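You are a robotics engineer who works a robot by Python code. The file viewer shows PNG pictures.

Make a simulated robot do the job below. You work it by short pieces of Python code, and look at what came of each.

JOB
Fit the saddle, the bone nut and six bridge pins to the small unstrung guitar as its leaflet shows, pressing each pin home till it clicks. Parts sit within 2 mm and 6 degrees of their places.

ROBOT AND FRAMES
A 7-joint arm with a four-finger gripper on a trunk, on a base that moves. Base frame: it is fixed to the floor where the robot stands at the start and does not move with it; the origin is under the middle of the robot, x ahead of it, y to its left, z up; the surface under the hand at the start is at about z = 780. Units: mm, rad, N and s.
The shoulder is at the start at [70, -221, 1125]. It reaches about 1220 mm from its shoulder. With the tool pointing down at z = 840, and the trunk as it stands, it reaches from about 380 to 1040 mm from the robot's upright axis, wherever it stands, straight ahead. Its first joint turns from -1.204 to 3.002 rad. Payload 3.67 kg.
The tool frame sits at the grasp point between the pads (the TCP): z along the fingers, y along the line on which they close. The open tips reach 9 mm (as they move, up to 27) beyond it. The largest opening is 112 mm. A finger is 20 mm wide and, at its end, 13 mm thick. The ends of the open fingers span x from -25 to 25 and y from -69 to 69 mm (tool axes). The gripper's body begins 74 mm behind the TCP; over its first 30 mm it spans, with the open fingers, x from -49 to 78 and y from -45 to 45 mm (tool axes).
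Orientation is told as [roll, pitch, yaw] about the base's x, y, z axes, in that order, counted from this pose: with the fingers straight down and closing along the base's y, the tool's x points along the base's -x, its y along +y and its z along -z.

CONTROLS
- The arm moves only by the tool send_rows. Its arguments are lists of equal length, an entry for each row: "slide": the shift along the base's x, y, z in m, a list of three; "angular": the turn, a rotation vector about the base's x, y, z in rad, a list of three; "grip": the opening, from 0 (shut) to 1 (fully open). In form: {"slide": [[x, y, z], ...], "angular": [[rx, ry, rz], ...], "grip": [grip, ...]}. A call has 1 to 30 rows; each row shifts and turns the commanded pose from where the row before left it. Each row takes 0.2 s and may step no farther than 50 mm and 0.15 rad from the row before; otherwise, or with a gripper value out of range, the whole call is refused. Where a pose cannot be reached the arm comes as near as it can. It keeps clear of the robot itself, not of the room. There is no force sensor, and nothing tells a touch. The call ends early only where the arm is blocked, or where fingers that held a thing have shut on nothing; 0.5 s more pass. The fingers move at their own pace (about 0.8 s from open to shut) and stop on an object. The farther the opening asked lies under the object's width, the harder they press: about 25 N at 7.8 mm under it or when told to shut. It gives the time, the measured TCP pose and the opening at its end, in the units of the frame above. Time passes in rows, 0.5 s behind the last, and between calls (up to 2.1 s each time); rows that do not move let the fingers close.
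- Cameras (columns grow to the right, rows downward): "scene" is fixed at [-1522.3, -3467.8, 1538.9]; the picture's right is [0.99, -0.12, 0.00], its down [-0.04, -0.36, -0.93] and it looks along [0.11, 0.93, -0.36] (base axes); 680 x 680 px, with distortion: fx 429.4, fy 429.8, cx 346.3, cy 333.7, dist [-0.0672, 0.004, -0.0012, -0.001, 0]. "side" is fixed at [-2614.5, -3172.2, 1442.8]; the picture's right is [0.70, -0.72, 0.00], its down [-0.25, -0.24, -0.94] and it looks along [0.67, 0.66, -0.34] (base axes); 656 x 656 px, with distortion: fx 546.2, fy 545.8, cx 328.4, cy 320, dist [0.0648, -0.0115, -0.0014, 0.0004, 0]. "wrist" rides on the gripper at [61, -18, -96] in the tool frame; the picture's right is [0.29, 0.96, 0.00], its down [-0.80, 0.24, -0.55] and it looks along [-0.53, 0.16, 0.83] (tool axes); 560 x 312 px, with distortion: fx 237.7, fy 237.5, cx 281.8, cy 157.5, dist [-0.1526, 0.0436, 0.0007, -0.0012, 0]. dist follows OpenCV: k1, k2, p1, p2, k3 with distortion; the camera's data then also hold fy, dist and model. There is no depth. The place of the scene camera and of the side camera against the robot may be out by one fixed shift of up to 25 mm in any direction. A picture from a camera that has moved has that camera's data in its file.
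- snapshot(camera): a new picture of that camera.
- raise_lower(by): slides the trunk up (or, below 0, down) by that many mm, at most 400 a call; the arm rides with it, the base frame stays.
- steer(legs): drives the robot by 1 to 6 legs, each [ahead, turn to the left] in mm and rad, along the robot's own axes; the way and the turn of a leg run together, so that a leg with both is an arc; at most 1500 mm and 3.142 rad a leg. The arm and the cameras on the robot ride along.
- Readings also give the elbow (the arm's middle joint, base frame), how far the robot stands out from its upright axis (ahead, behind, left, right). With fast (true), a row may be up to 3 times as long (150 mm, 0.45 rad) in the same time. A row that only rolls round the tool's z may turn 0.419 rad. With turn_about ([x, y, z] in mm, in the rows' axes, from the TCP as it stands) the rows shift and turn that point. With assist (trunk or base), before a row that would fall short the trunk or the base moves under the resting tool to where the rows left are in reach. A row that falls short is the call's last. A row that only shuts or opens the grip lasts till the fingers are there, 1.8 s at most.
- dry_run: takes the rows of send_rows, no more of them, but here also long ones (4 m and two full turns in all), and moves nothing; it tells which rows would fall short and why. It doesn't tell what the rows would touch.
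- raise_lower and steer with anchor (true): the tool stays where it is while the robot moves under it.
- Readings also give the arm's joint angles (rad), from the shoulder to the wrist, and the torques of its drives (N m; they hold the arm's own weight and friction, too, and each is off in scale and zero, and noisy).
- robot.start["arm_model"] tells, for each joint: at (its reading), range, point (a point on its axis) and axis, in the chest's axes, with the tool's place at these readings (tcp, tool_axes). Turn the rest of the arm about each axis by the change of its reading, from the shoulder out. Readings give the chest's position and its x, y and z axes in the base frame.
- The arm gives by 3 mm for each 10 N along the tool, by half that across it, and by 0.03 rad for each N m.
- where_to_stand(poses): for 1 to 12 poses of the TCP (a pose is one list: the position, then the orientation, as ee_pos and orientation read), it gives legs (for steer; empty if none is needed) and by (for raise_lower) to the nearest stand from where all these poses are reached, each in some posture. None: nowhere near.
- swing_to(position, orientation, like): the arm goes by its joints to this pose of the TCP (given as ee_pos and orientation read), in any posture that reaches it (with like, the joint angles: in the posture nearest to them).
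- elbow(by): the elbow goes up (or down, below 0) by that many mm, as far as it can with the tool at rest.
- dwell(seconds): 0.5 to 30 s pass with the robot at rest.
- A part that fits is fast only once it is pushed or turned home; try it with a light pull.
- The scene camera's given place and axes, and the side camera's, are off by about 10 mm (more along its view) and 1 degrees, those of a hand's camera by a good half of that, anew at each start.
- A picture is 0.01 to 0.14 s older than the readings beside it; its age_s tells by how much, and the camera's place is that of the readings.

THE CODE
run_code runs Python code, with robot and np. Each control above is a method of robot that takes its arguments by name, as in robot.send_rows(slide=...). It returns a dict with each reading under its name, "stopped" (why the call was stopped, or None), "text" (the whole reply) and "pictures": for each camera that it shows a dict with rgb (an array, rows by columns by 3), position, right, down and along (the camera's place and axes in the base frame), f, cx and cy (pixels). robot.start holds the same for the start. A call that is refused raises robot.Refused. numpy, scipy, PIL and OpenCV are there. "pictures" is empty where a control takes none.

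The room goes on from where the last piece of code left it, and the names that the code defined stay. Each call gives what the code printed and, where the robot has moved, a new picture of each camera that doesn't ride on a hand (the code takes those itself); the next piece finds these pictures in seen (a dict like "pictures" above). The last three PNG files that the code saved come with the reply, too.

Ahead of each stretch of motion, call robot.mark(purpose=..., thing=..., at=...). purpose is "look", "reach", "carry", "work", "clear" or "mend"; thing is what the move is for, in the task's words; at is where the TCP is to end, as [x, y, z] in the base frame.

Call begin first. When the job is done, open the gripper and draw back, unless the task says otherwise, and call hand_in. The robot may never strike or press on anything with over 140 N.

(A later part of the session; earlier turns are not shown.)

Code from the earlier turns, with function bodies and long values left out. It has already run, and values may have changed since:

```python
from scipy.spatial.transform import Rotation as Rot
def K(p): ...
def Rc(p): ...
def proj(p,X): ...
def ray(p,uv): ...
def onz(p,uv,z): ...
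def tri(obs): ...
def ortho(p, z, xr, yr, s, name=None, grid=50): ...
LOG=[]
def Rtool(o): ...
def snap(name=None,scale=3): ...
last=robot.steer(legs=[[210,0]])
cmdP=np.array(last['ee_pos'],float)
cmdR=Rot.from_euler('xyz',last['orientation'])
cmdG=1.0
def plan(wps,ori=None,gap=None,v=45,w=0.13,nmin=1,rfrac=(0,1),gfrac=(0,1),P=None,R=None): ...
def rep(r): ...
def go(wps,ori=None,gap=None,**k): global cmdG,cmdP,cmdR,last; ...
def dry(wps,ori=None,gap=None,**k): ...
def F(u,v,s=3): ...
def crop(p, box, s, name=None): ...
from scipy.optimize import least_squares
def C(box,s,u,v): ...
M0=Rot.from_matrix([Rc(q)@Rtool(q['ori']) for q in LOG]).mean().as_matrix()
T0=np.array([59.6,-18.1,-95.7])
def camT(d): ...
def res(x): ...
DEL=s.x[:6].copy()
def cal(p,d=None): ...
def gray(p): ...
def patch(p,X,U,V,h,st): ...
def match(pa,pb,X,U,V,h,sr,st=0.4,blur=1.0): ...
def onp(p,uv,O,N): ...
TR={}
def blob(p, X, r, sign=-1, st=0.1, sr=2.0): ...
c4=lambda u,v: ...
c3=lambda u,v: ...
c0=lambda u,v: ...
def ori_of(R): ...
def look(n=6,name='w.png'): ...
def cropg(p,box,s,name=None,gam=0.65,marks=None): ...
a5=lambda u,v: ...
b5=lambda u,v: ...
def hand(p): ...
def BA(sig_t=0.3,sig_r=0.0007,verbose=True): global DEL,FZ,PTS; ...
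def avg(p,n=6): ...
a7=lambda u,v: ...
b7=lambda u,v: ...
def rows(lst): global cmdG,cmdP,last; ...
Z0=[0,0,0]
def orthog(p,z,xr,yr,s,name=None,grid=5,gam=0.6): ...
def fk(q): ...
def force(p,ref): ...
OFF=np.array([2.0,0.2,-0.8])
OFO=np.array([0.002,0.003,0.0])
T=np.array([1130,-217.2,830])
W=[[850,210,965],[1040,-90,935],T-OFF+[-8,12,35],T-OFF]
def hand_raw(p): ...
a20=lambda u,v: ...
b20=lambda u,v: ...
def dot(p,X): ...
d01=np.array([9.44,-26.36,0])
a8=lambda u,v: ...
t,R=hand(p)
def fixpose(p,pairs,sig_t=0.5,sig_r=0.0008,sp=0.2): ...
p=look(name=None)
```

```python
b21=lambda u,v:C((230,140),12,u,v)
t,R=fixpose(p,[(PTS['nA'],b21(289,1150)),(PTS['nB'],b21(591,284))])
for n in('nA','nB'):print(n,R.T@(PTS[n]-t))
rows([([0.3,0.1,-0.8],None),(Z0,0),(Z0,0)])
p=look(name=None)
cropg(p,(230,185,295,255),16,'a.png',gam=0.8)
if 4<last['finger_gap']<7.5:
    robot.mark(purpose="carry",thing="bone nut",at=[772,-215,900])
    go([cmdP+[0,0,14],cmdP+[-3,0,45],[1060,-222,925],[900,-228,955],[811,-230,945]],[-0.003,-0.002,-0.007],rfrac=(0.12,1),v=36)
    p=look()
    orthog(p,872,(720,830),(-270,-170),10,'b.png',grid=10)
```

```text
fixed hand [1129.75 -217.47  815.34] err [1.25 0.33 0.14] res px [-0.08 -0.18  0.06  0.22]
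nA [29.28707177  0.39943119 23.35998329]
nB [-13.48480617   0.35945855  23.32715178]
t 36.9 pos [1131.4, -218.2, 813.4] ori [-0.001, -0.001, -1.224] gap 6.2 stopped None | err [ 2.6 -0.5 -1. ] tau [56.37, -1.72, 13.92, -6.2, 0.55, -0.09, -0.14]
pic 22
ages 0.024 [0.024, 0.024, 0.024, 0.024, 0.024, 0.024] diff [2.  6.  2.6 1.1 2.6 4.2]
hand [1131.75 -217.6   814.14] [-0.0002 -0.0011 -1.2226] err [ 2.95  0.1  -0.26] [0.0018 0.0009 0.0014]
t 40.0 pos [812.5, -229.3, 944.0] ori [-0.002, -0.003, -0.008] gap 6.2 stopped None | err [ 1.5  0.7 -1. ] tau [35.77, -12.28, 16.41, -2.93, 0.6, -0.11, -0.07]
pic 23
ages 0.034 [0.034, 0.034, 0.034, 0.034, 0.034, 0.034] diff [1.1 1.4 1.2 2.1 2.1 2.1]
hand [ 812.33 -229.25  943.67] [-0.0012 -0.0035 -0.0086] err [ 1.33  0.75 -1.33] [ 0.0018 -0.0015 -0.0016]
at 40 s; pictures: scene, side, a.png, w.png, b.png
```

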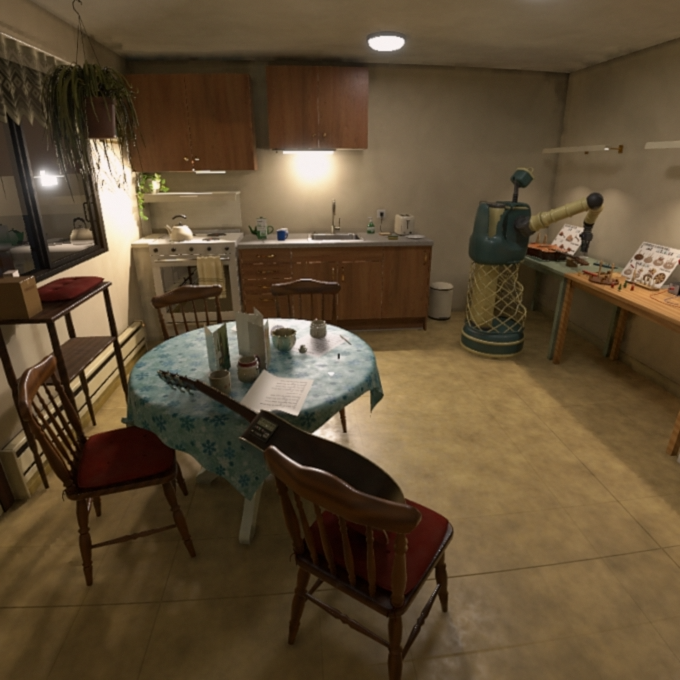

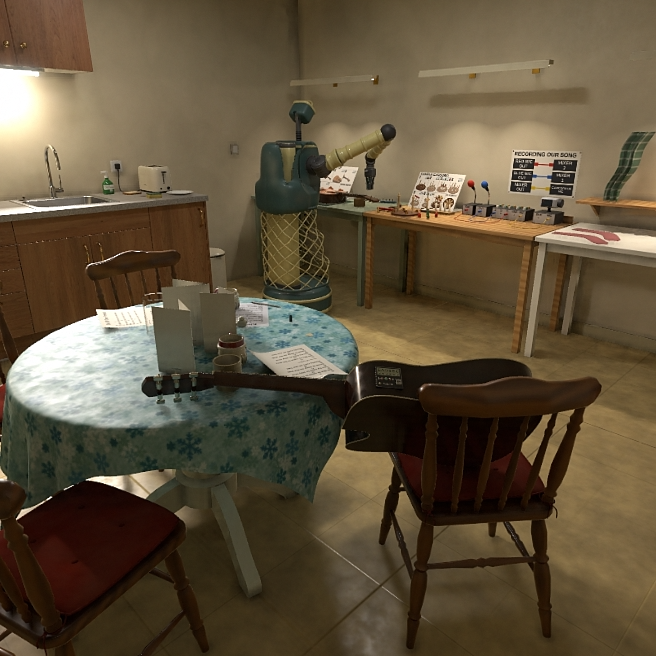

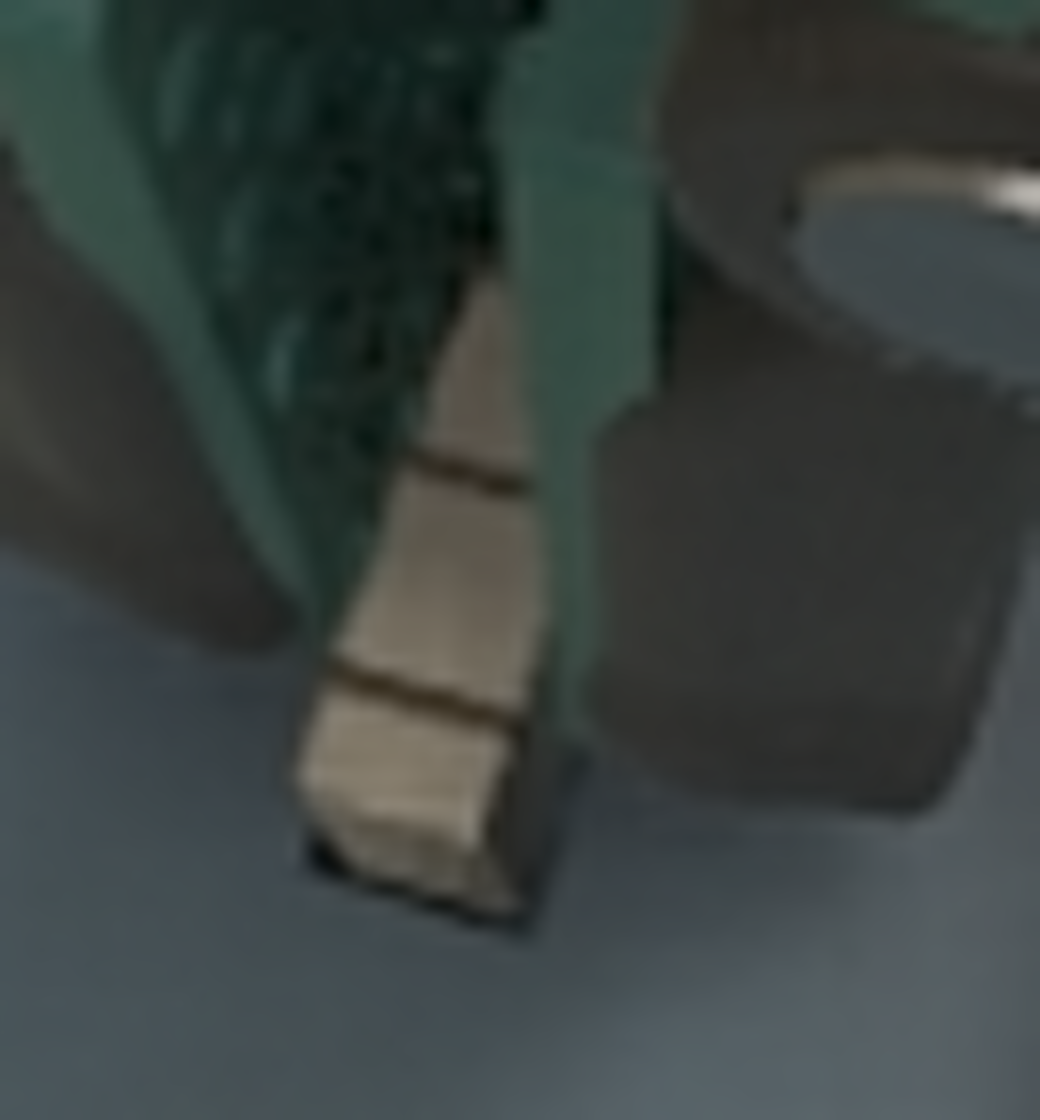

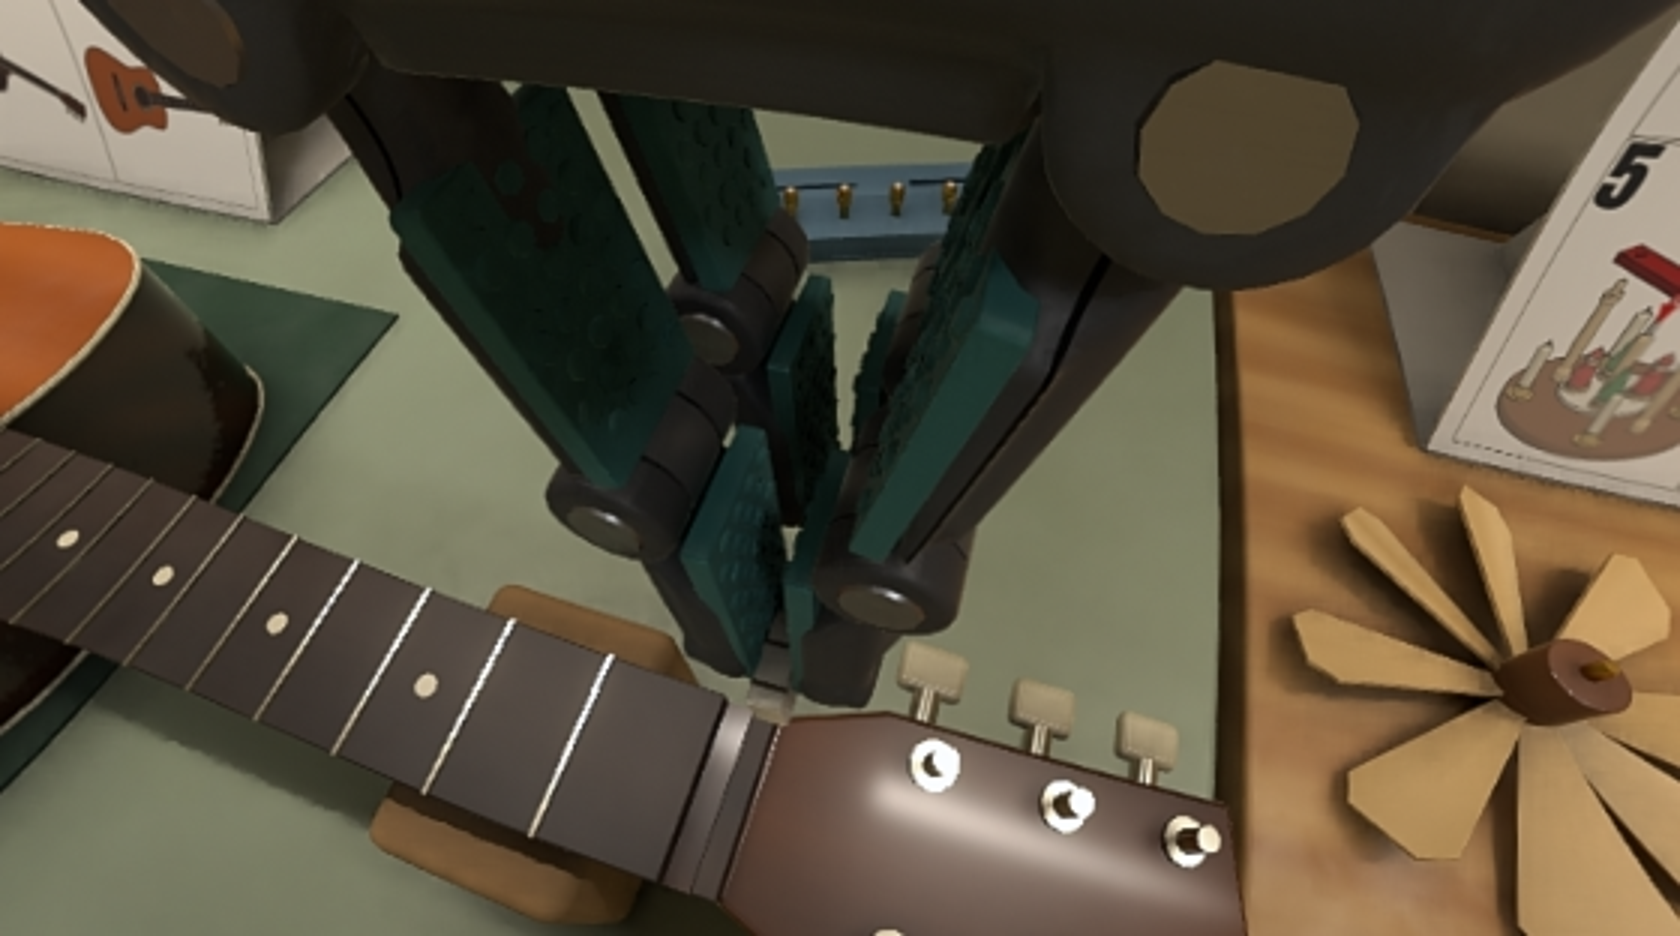

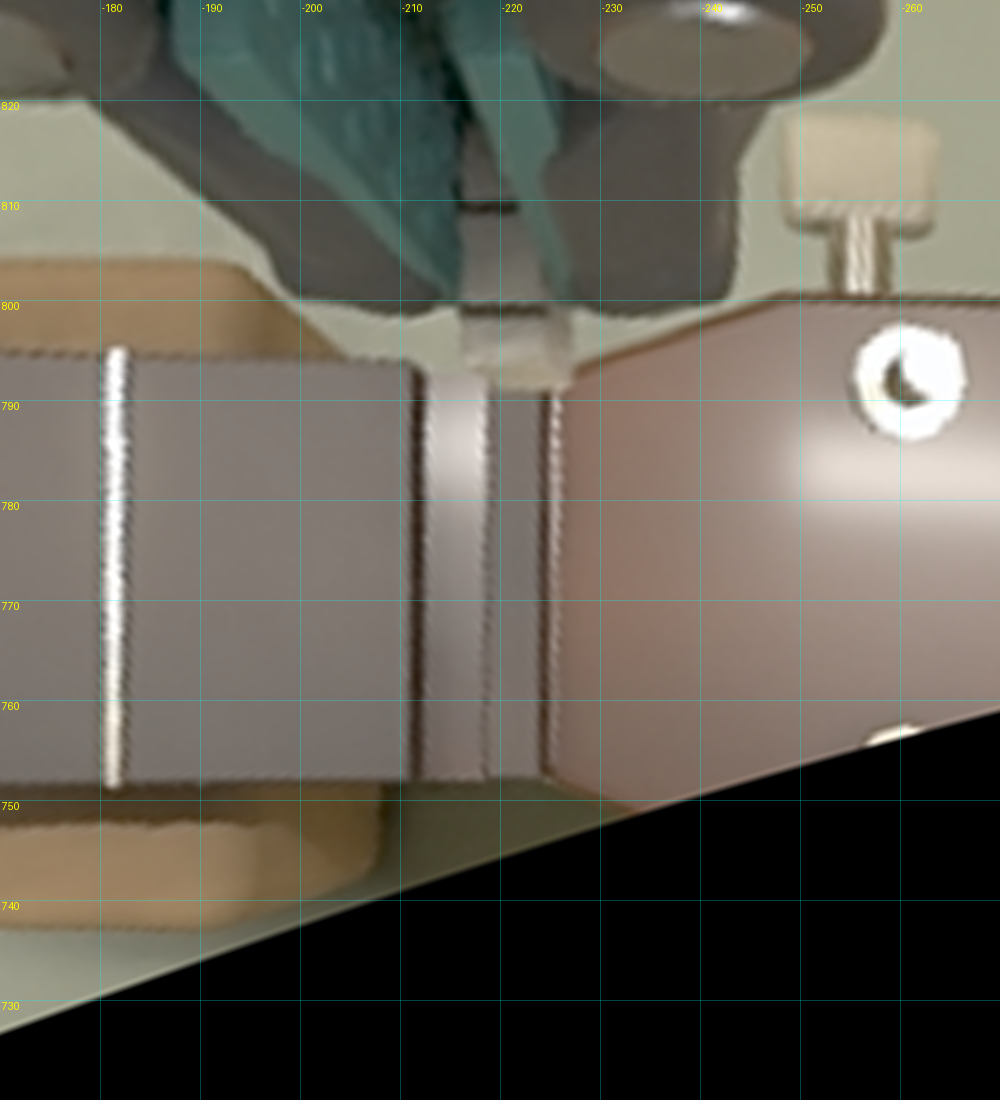

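```python
for nm,uv in (('d9',(68,539)),('d7',(163,575))):
    X=onz(cal(p),F(*uv),872.5);TR[nm]={i:blob(LOG[i],X,3,1,sr=3) for i in (0,23)}
TR['mat']={23:F(399,316),1:F(928,646)}
TR['Lc']={23:F(274,224),1:F(747,521)}
for k in range(6): TR.pop('q%d'%k)
TR['q0']={5:a5(1245,803),7:a7(1376,649),8:a8(916,851),9:a8(815,942),4:c4(510,1118)}
TR['q1']={5:a5(1321,304),7:a7(1451,83),8:a8(968,466),9:a8(865,639)}
BA(sig_t=0.45,verbose='dmqh')
orthog(p,872.5,(745,800),(-232,-200),24,'b.png',grid=5,gam=0.8)
c=camT(DEL)
cropg(p,(230,205,285,255),20,'a.png',marks=proj(c,[[29.6,y,z] for y in(-3,3) for z in (22.2,32.7)]))
```

```text
DEL [-5.8424 -1.3639  3.7133 -0.0008 -0.0037 -0.0061 24.8118  4.8937  8.7441 25.6267 25.8239] 
sd [0.1479 0.1292 0.5112 0.001  0.0008 0.0007 0.0888 0.0868 0.4964 0.5791 0.5875] rms 0.5605053338345151
pose dev [0.5 1.1 1.2 0.8 1.1 0.9 2.  1.  2.4 0.5 1.7 0.5 1.5 1.4 0.8]
h0 [747.27 323.01 873.73] [0.26 0.41 1.03] {1: [0.02, 0.01], 10: [0.1, 0.16], 19: [-0.01, -0.07], 11: [-0.06, -0.03], 13: [-0.02, -0.02]}
h1 [758.76 322.75 873.95] [0.28 0.41 0.96] {0: [-0.06, -0.14], 1: [0.07, 0.03], 10: [0.01, -0.01], 19: [-0.02, 0.04]}
h2 [770.32 322.64 873.99] [0.31 0.4  0.95] {0: [0.01, 0.01], 1: [0.01, 0.05], 10: [-0.02, -0.02], 19: [0.01, 0.0]}
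h3 [781.88 322.58 874.04] [0.34 0.41 0.97] {1: [0.01, 0.02], 10: [-0.01, -0.0], 19: [0.0, -0.0]}
h4 [793.32 322.49 873.99] [0.36 0.4  0.95] {1: [0.04, 0.05], 10: [-0.06, -0.05], 19: [0.03, 0.02]}
h5 [804.75 322.17 874.33] [0.39 0.4  0.94] {1: [-0.02, -0.02], 10: [-0.05, -0.09], 19: [0.05, 0.09]}
d0 [774.8   83.23 872.63] [0.37 0.32 1.13] {0: [0.07, 0.02], 1: [-0.05, -0.01]}
d1 [784.46  40.53 872.79] [0.39 0.32 1.14] {0: [-0.02, -0.0], 1: [0.02, 0.0]}
d9 [773.71  -9.94 873.75] [0.37 0.4  0.76] {0: [-0.0, 0.06], 23: [0.0, -0.03]}
d7 [773.45 -48.94 873.69] [0.36 0.4  0.75] {0: [0.0, 0.09], 23: [0.0, -0.05]}
mat [948.18  52.15 779.38] [0.59 0.51 1.02] {23: [0.1, -0.16], 1: [-0.11, 0.2]}
q0 [1047.4  -111.38  813.34] [0.22 0.25 0.81] {5: [-0.04, -0.05], 7: [0.09, -0.06], 8: [-0.12, 0.03], 9: [0.07, 0.08], 4: [-0.01, 0.03]}
q1 [1056.91 -137.62  813.7 ] [0.22 0.67 1.33] {5: [-0.02, -0.1], 7: [0.04, 0.16], 8: [0.08, -0.04], 9: [-0.13, -0.04]}
at 40 s; pictures: b.png, a.png
```

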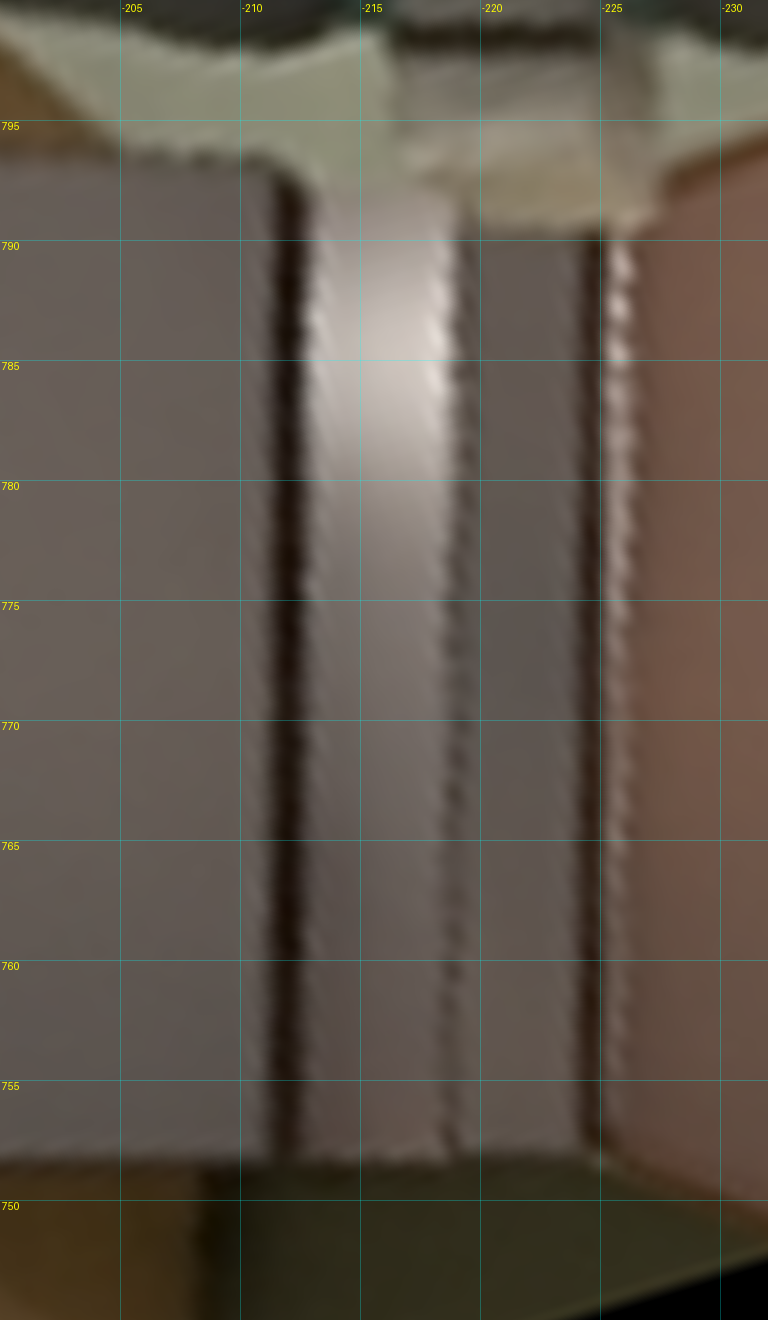

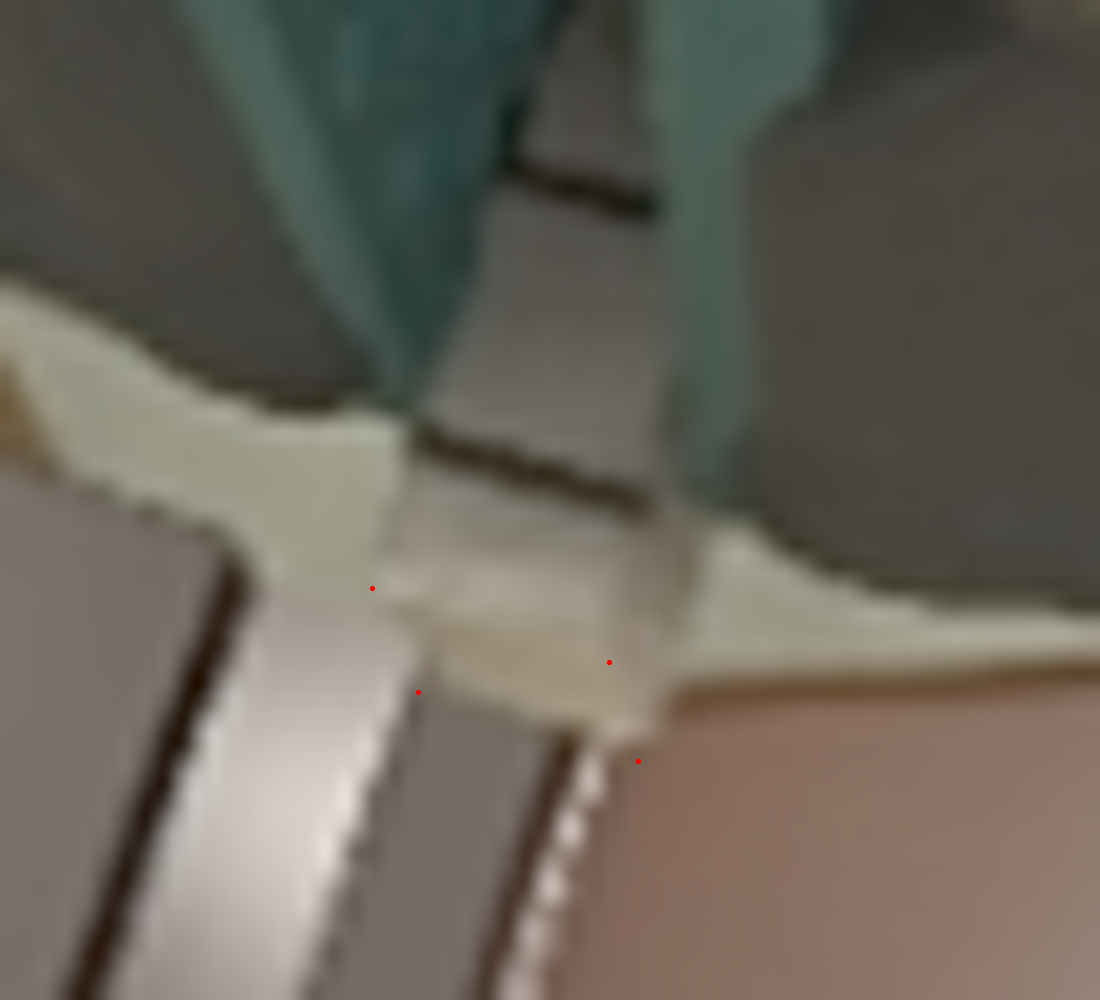

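```python
def go2(wps,ori=None,gap=None,tail=(),**k):
    # path, then extra vertical rows (mm each), in one call
    global cmdP,cmdR,cmdG,last
    r,P,R,g=plan(wps,ori,gap,**k)
    for dz in tail:
        r['slide'].append([0,0,dz/1000]);r['angular'].append([0,0,0]);r['grip'].append(g);P=P+[0,0,dz]
    last=robot.send_rows(**r);cmdP,cmdR,cmdG=P,R,g;rep(last)
    if last['stopped']: print(last['text'])
OFF=np.array([1.7,0.4,-0.9])
T=np.array([780.2,-215.05,909.5])
tail=[-4,-3,-2,-1]
go2([T-OFF+[8,-4,20],T-OFF+[0,0,10]],[-0.002,-0.001,-0.007],tail=tail,v=16)
p=look(name=None)
def nutview(p):
    t,R=hand(p);print('nut foot near end',t+R@[29.2,-0.05,32.7])
    cropg(p,(205,195,315,275),12,'a.png',marks=proj(c,[[29.2,y-.05,z] for y in(-3,3) for z in (22.2,32.7)]),gam=0.8)
    orthog(p,873.3,(738,765),(-240,-175),20,'b.png',grid=5,gam=0.8)
nutview(p)
```

```text
t 42.3 pos [779.6, -215.4, 908.7] ori [-0.002, -0.003, -0.01] gap 6.2 stopped None | err [ 1.1  0.1 -1.7] tau [34.62, -10.43, 15.71, -1.41, 0.42, -0.03, -0.04]
pic 24
ages 0.024 [0.024, 0.024, 0.024, 0.024, 0.024, 0.024] diff [1.9 4.1 2.6 2.2 4.1 2.6]
hand [ 780.04 -214.99  908.96] [-0.0012 -0.0042 -0.0094] err [ 1.54  0.46 -1.44] [ 0.0008 -0.0032 -0.0024]
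nut foot near end [ 750.9755155  -214.8035184   876.13555391]
at 42 s; pictures: scene, side, a.png, b.png
```

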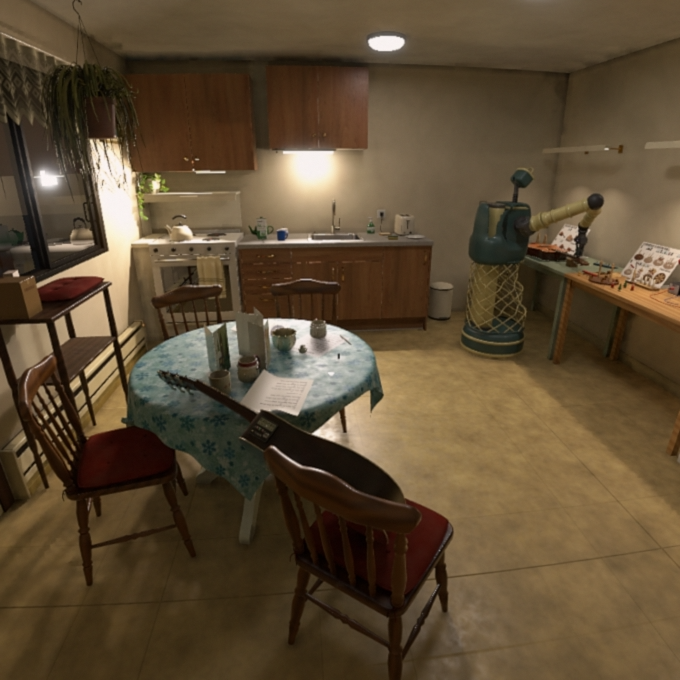

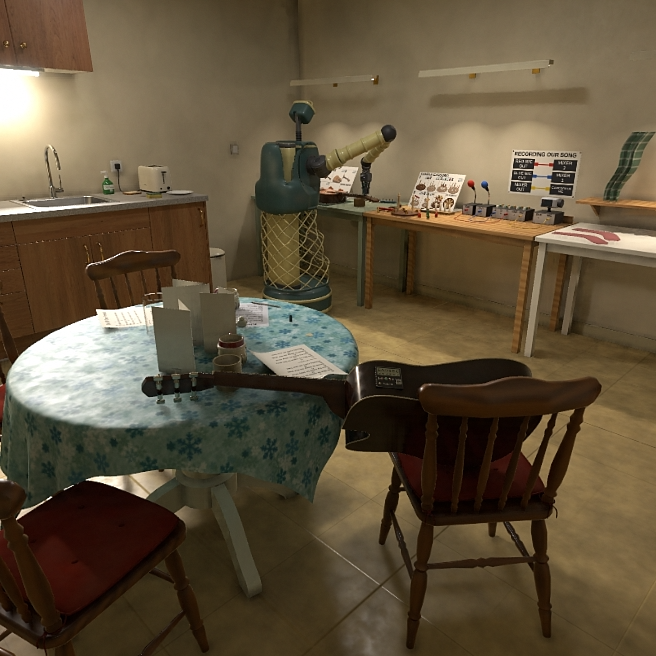

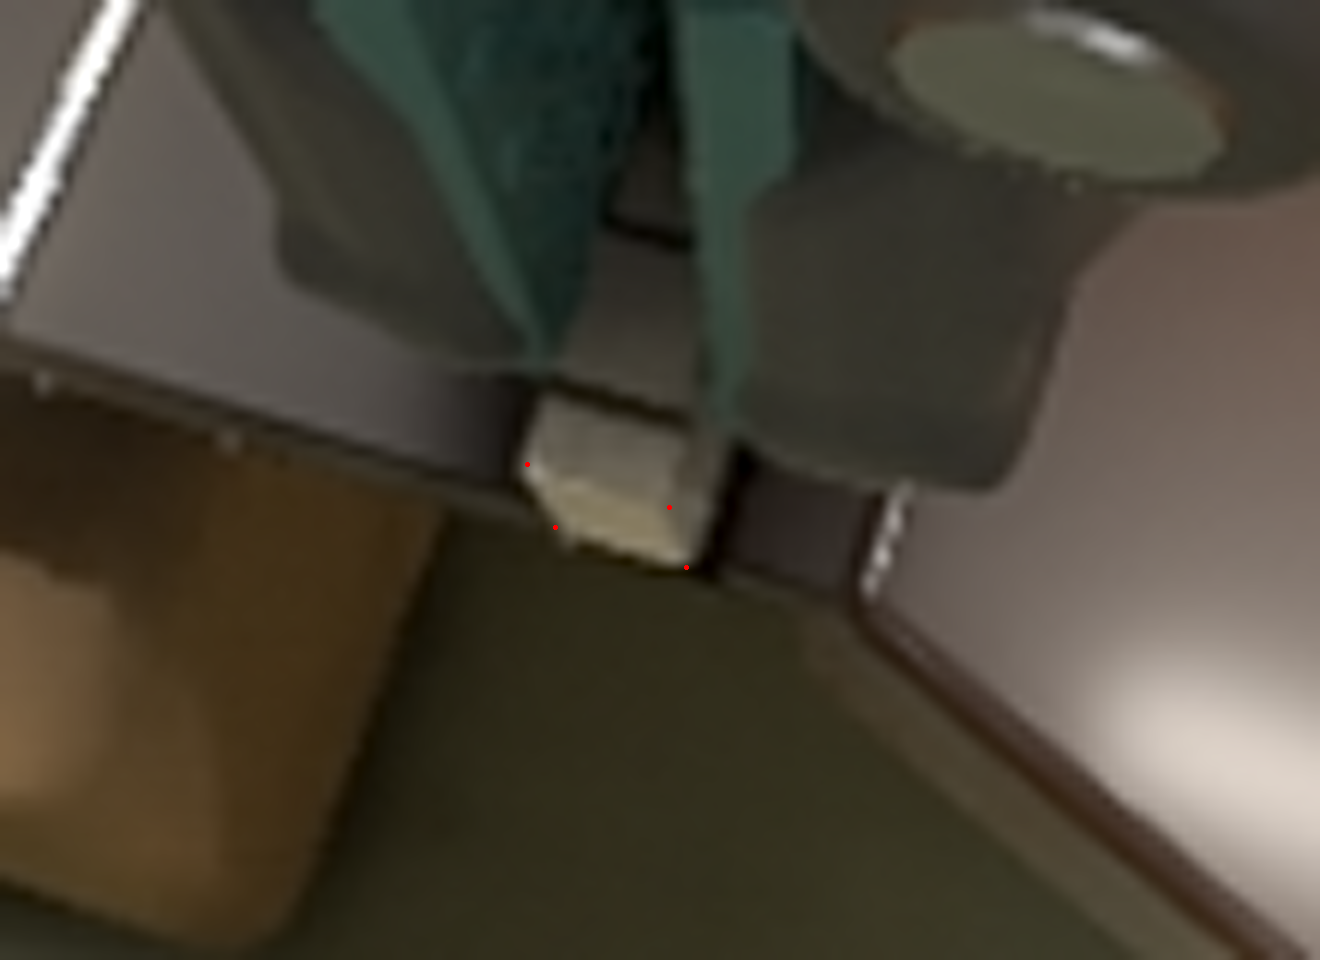

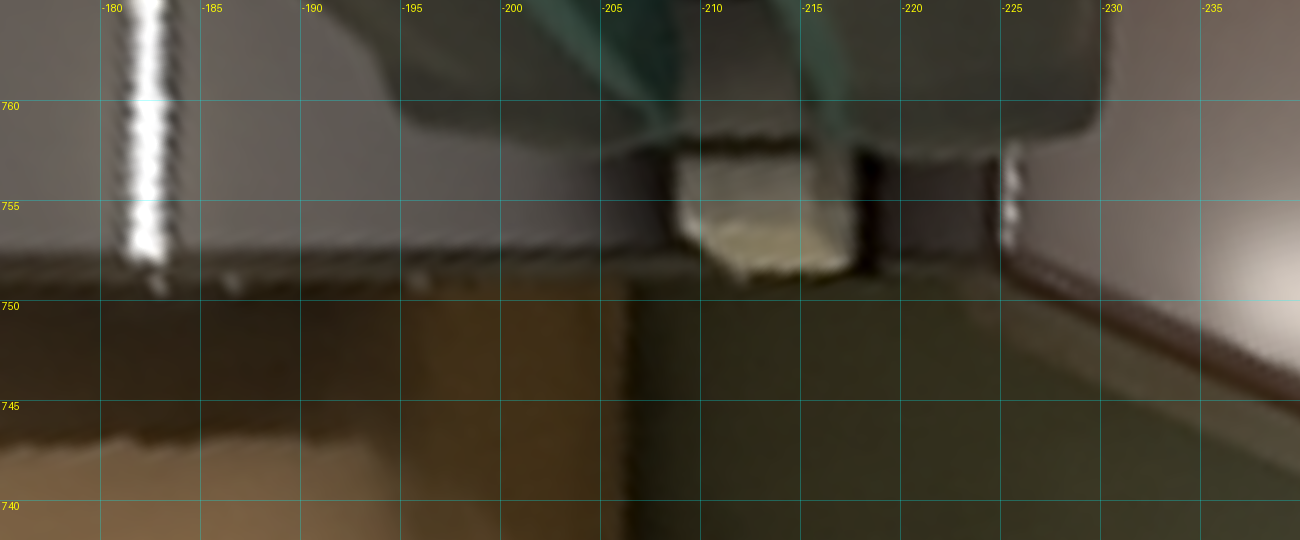

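```python
REF=p
rows([([0.8,-0.5,-0.3],None),([0.3,-0.1,-0.7],None),([0,0,-1],None),([0,0,-1.2],None),([0,0,-1.2],None)])
p=look(name=None);print(force(p,REF));nutview(p)
```

```text
t 43.8 pos [782.0, -216.9, 904.0] ori [-0.002, -0.003, -0.01] gap 6.2 stopped None | err [ 2.4 -0.8 -2. ] tau [35.03, -11.34, 15.2, -1.85, 0.51, -0.03, -0.05]
pic 25
ages 0.029 [0.029, 0.029, 0.029, 0.029, 0.029, 0.029] diff [1.4 4.7 3.  1.3 3.5 4.3]
hand [ 781.16 -216.79  904.07] [-0.0016 -0.0028 -0.0098] err [ 1.56 -0.74 -1.93] [ 0.0004 -0.0018 -0.0028]
[-0.34570043  0.0479958  -0.04665679]
nut foot near end [ 752.05507452 -216.61251476  871.28615648]
at 44 s; pictures: scene, side, a.png, b.png
```

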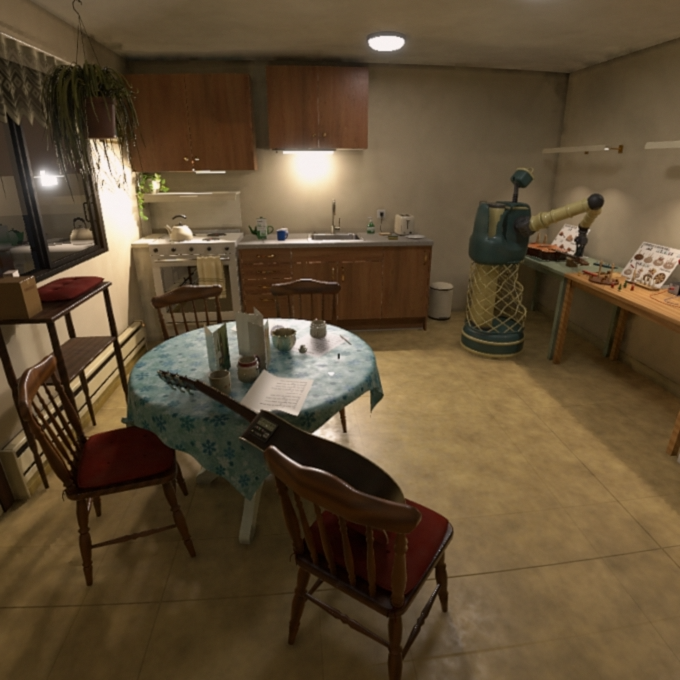

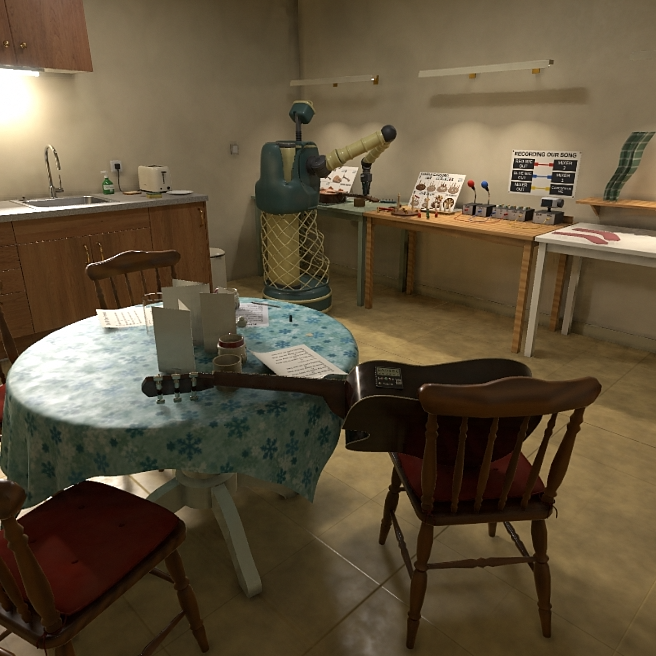

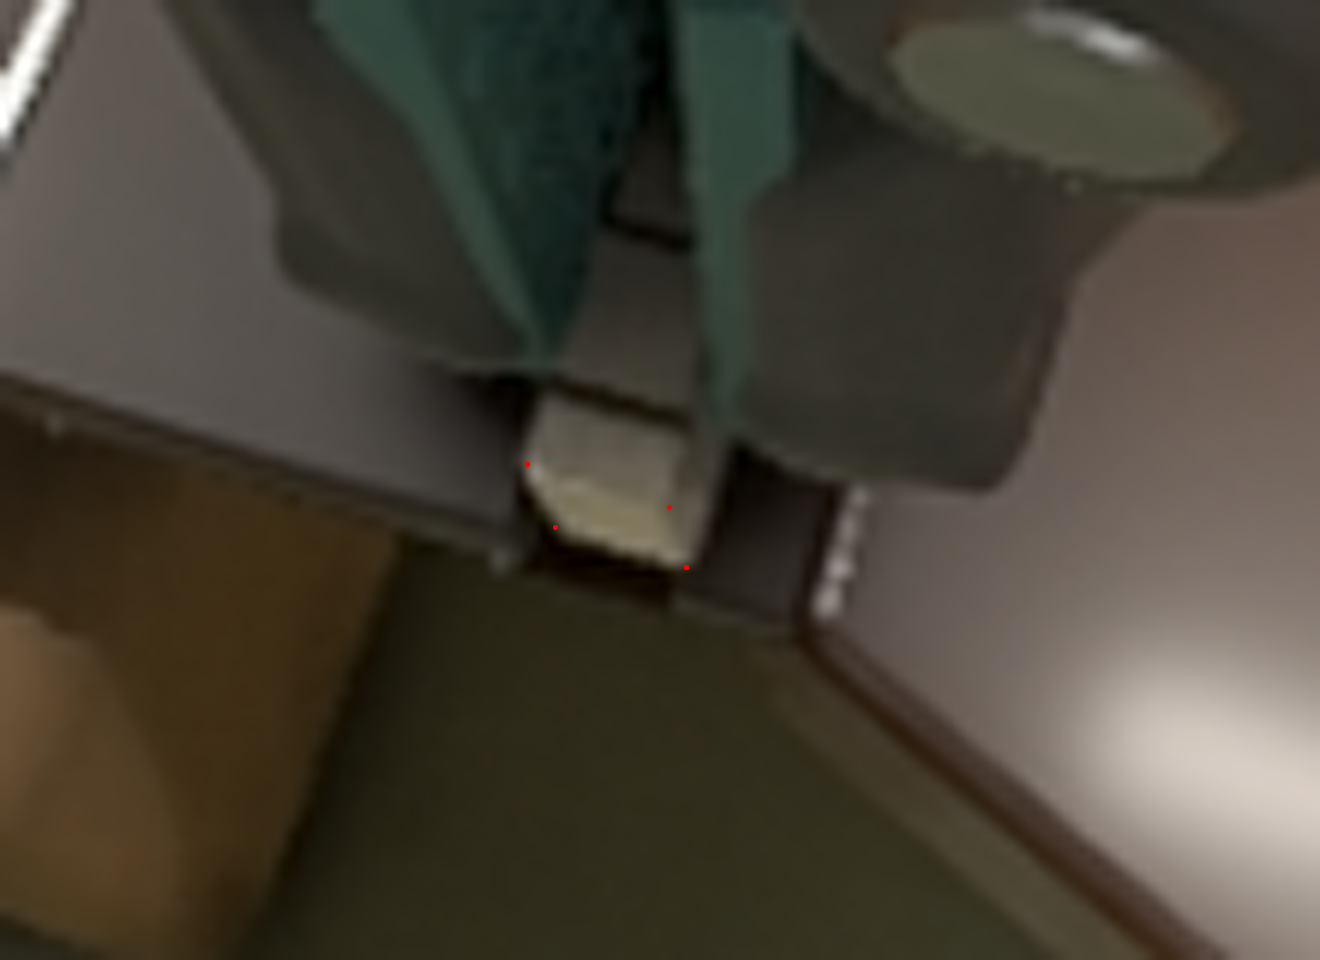

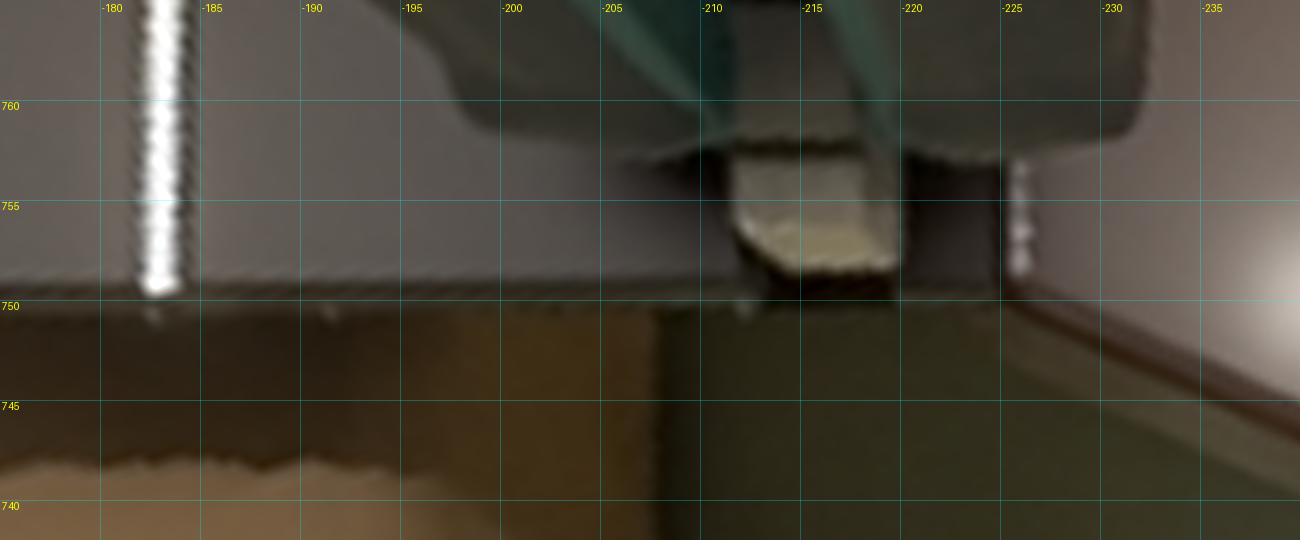

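```python
rows([([-0.9,0.4,-0.2],None),([-0.3,0,-0.6],None),([0,0,-0.8],None),([0,0,-0.8],None)])
p=look(name=None);print(force(p,REF));nutview(p)
```

```text
t 45.1 pos [780.8, -216.0, 902.8] ori [-0.002, -0.003, -0.01] gap 6.2 stopped None | err [ 2.4 -0.3 -0.8] tau [34.3, -10.73, 15.71, -2.08, 0.49, -0.06, -0.1]
pic 26
ages 0.05 [0.05, 0.05, 0.05, 0.05, 0.05, 0.05] diff [3.3 3.8 1.3 1.1 1.9 2.4]
hand [ 780.34 -216.29  902.97] [-0.0014 -0.0036 -0.0101] err [ 1.94 -0.64 -0.63] [ 0.0006 -0.0026 -0.0031]
[-0.67303446  0.12332061  0.46736983]
nut foot near end [ 751.25374673 -216.09121312  870.16291929]
at 45 s; pictures: scene, side, a.png, b.png
```

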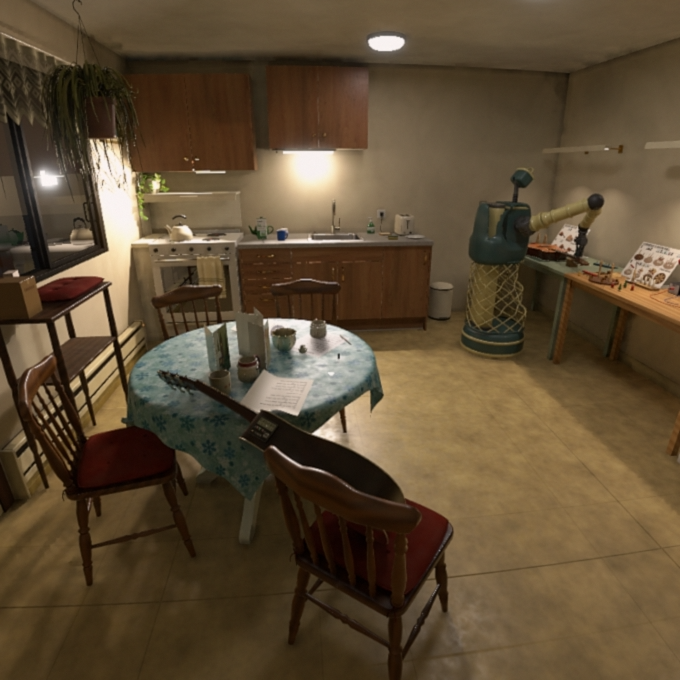

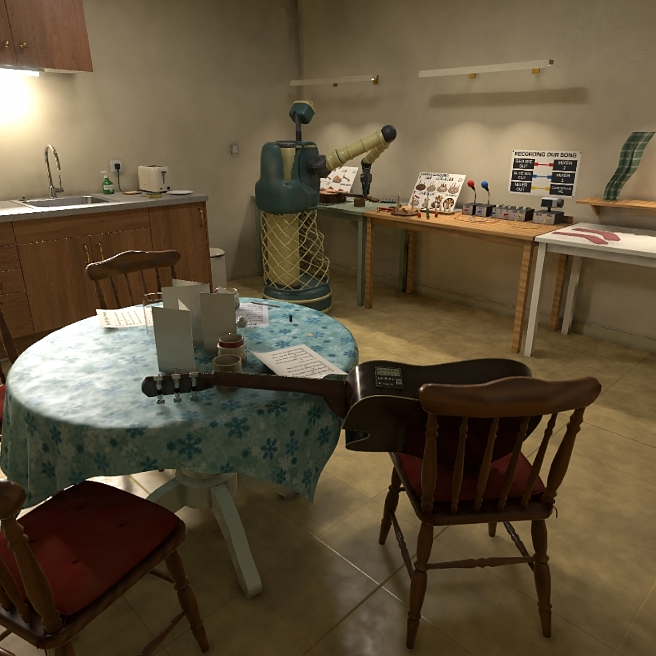

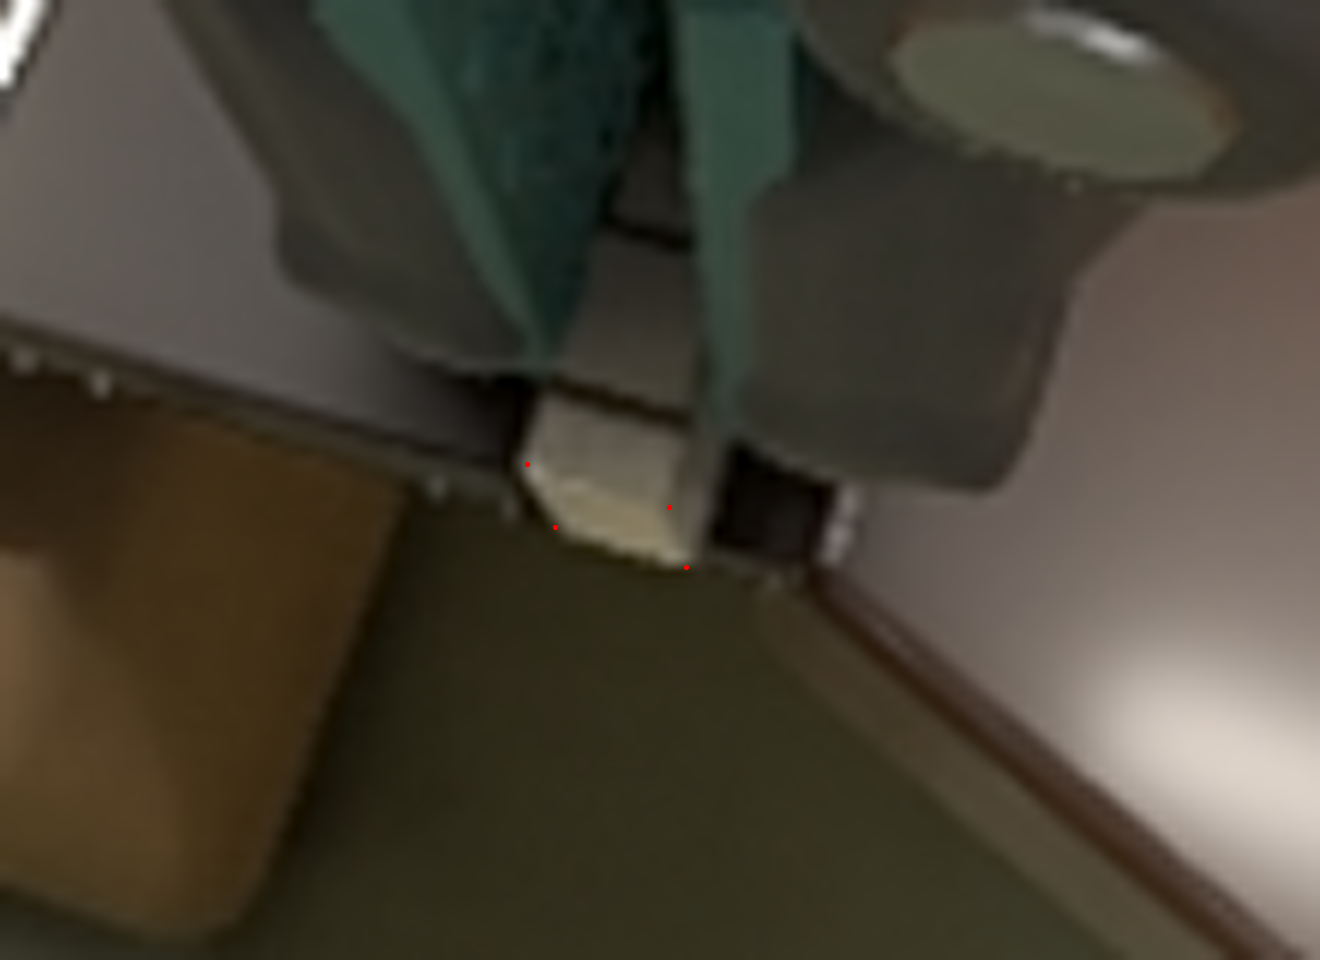

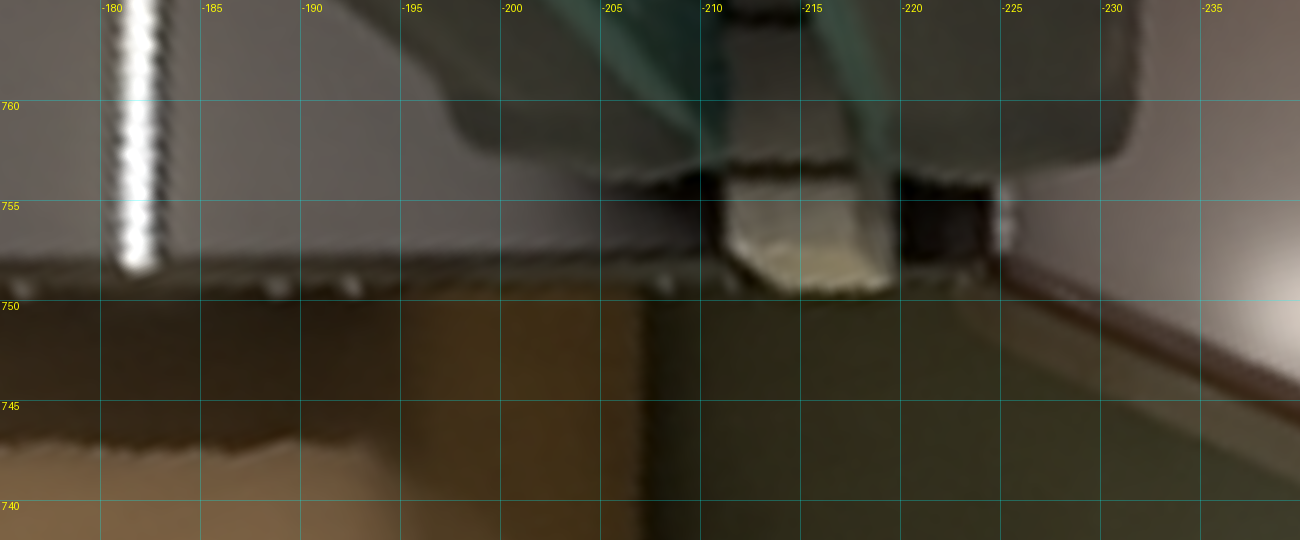

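```python
rows([([0.1,0.9,0.2],None),([0,0.4,0],None),([0,0,-0.6],None),([0,0,-1.0],None),([0,0,-1.0],None)])
p=look(name=None);print(force(p,REF));nutview(p)
```

```text
t 46.3 pos [779.0, -215.4, 899.9] ori [0.0, -0.003, -0.01] gap 6.2 stopped None | err [ 0.5 -1.1 -1.3] tau [33.58, -12.16, 14.83, -1.43, 0.03, -0.13, -0.05]
pic 27
ages 0.021 [0.021, 0.021, 0.021, 0.021, 0.021, 0.021] diff [1.1 1.5 2.9 3.2 3.  3.6]
hand [ 779.1  -215.15  900.48] [ 0.0004 -0.0027 -0.0098] err [ 0.6  -0.8  -0.72] [ 0.0024 -0.0017 -0.0028]
[-0.89823061  0.05342996  2.69605121]
nut foot near end [ 749.99325895 -214.90181622  867.70083114]
at 46 s; pictures: scene, side, a.png, b.png
```

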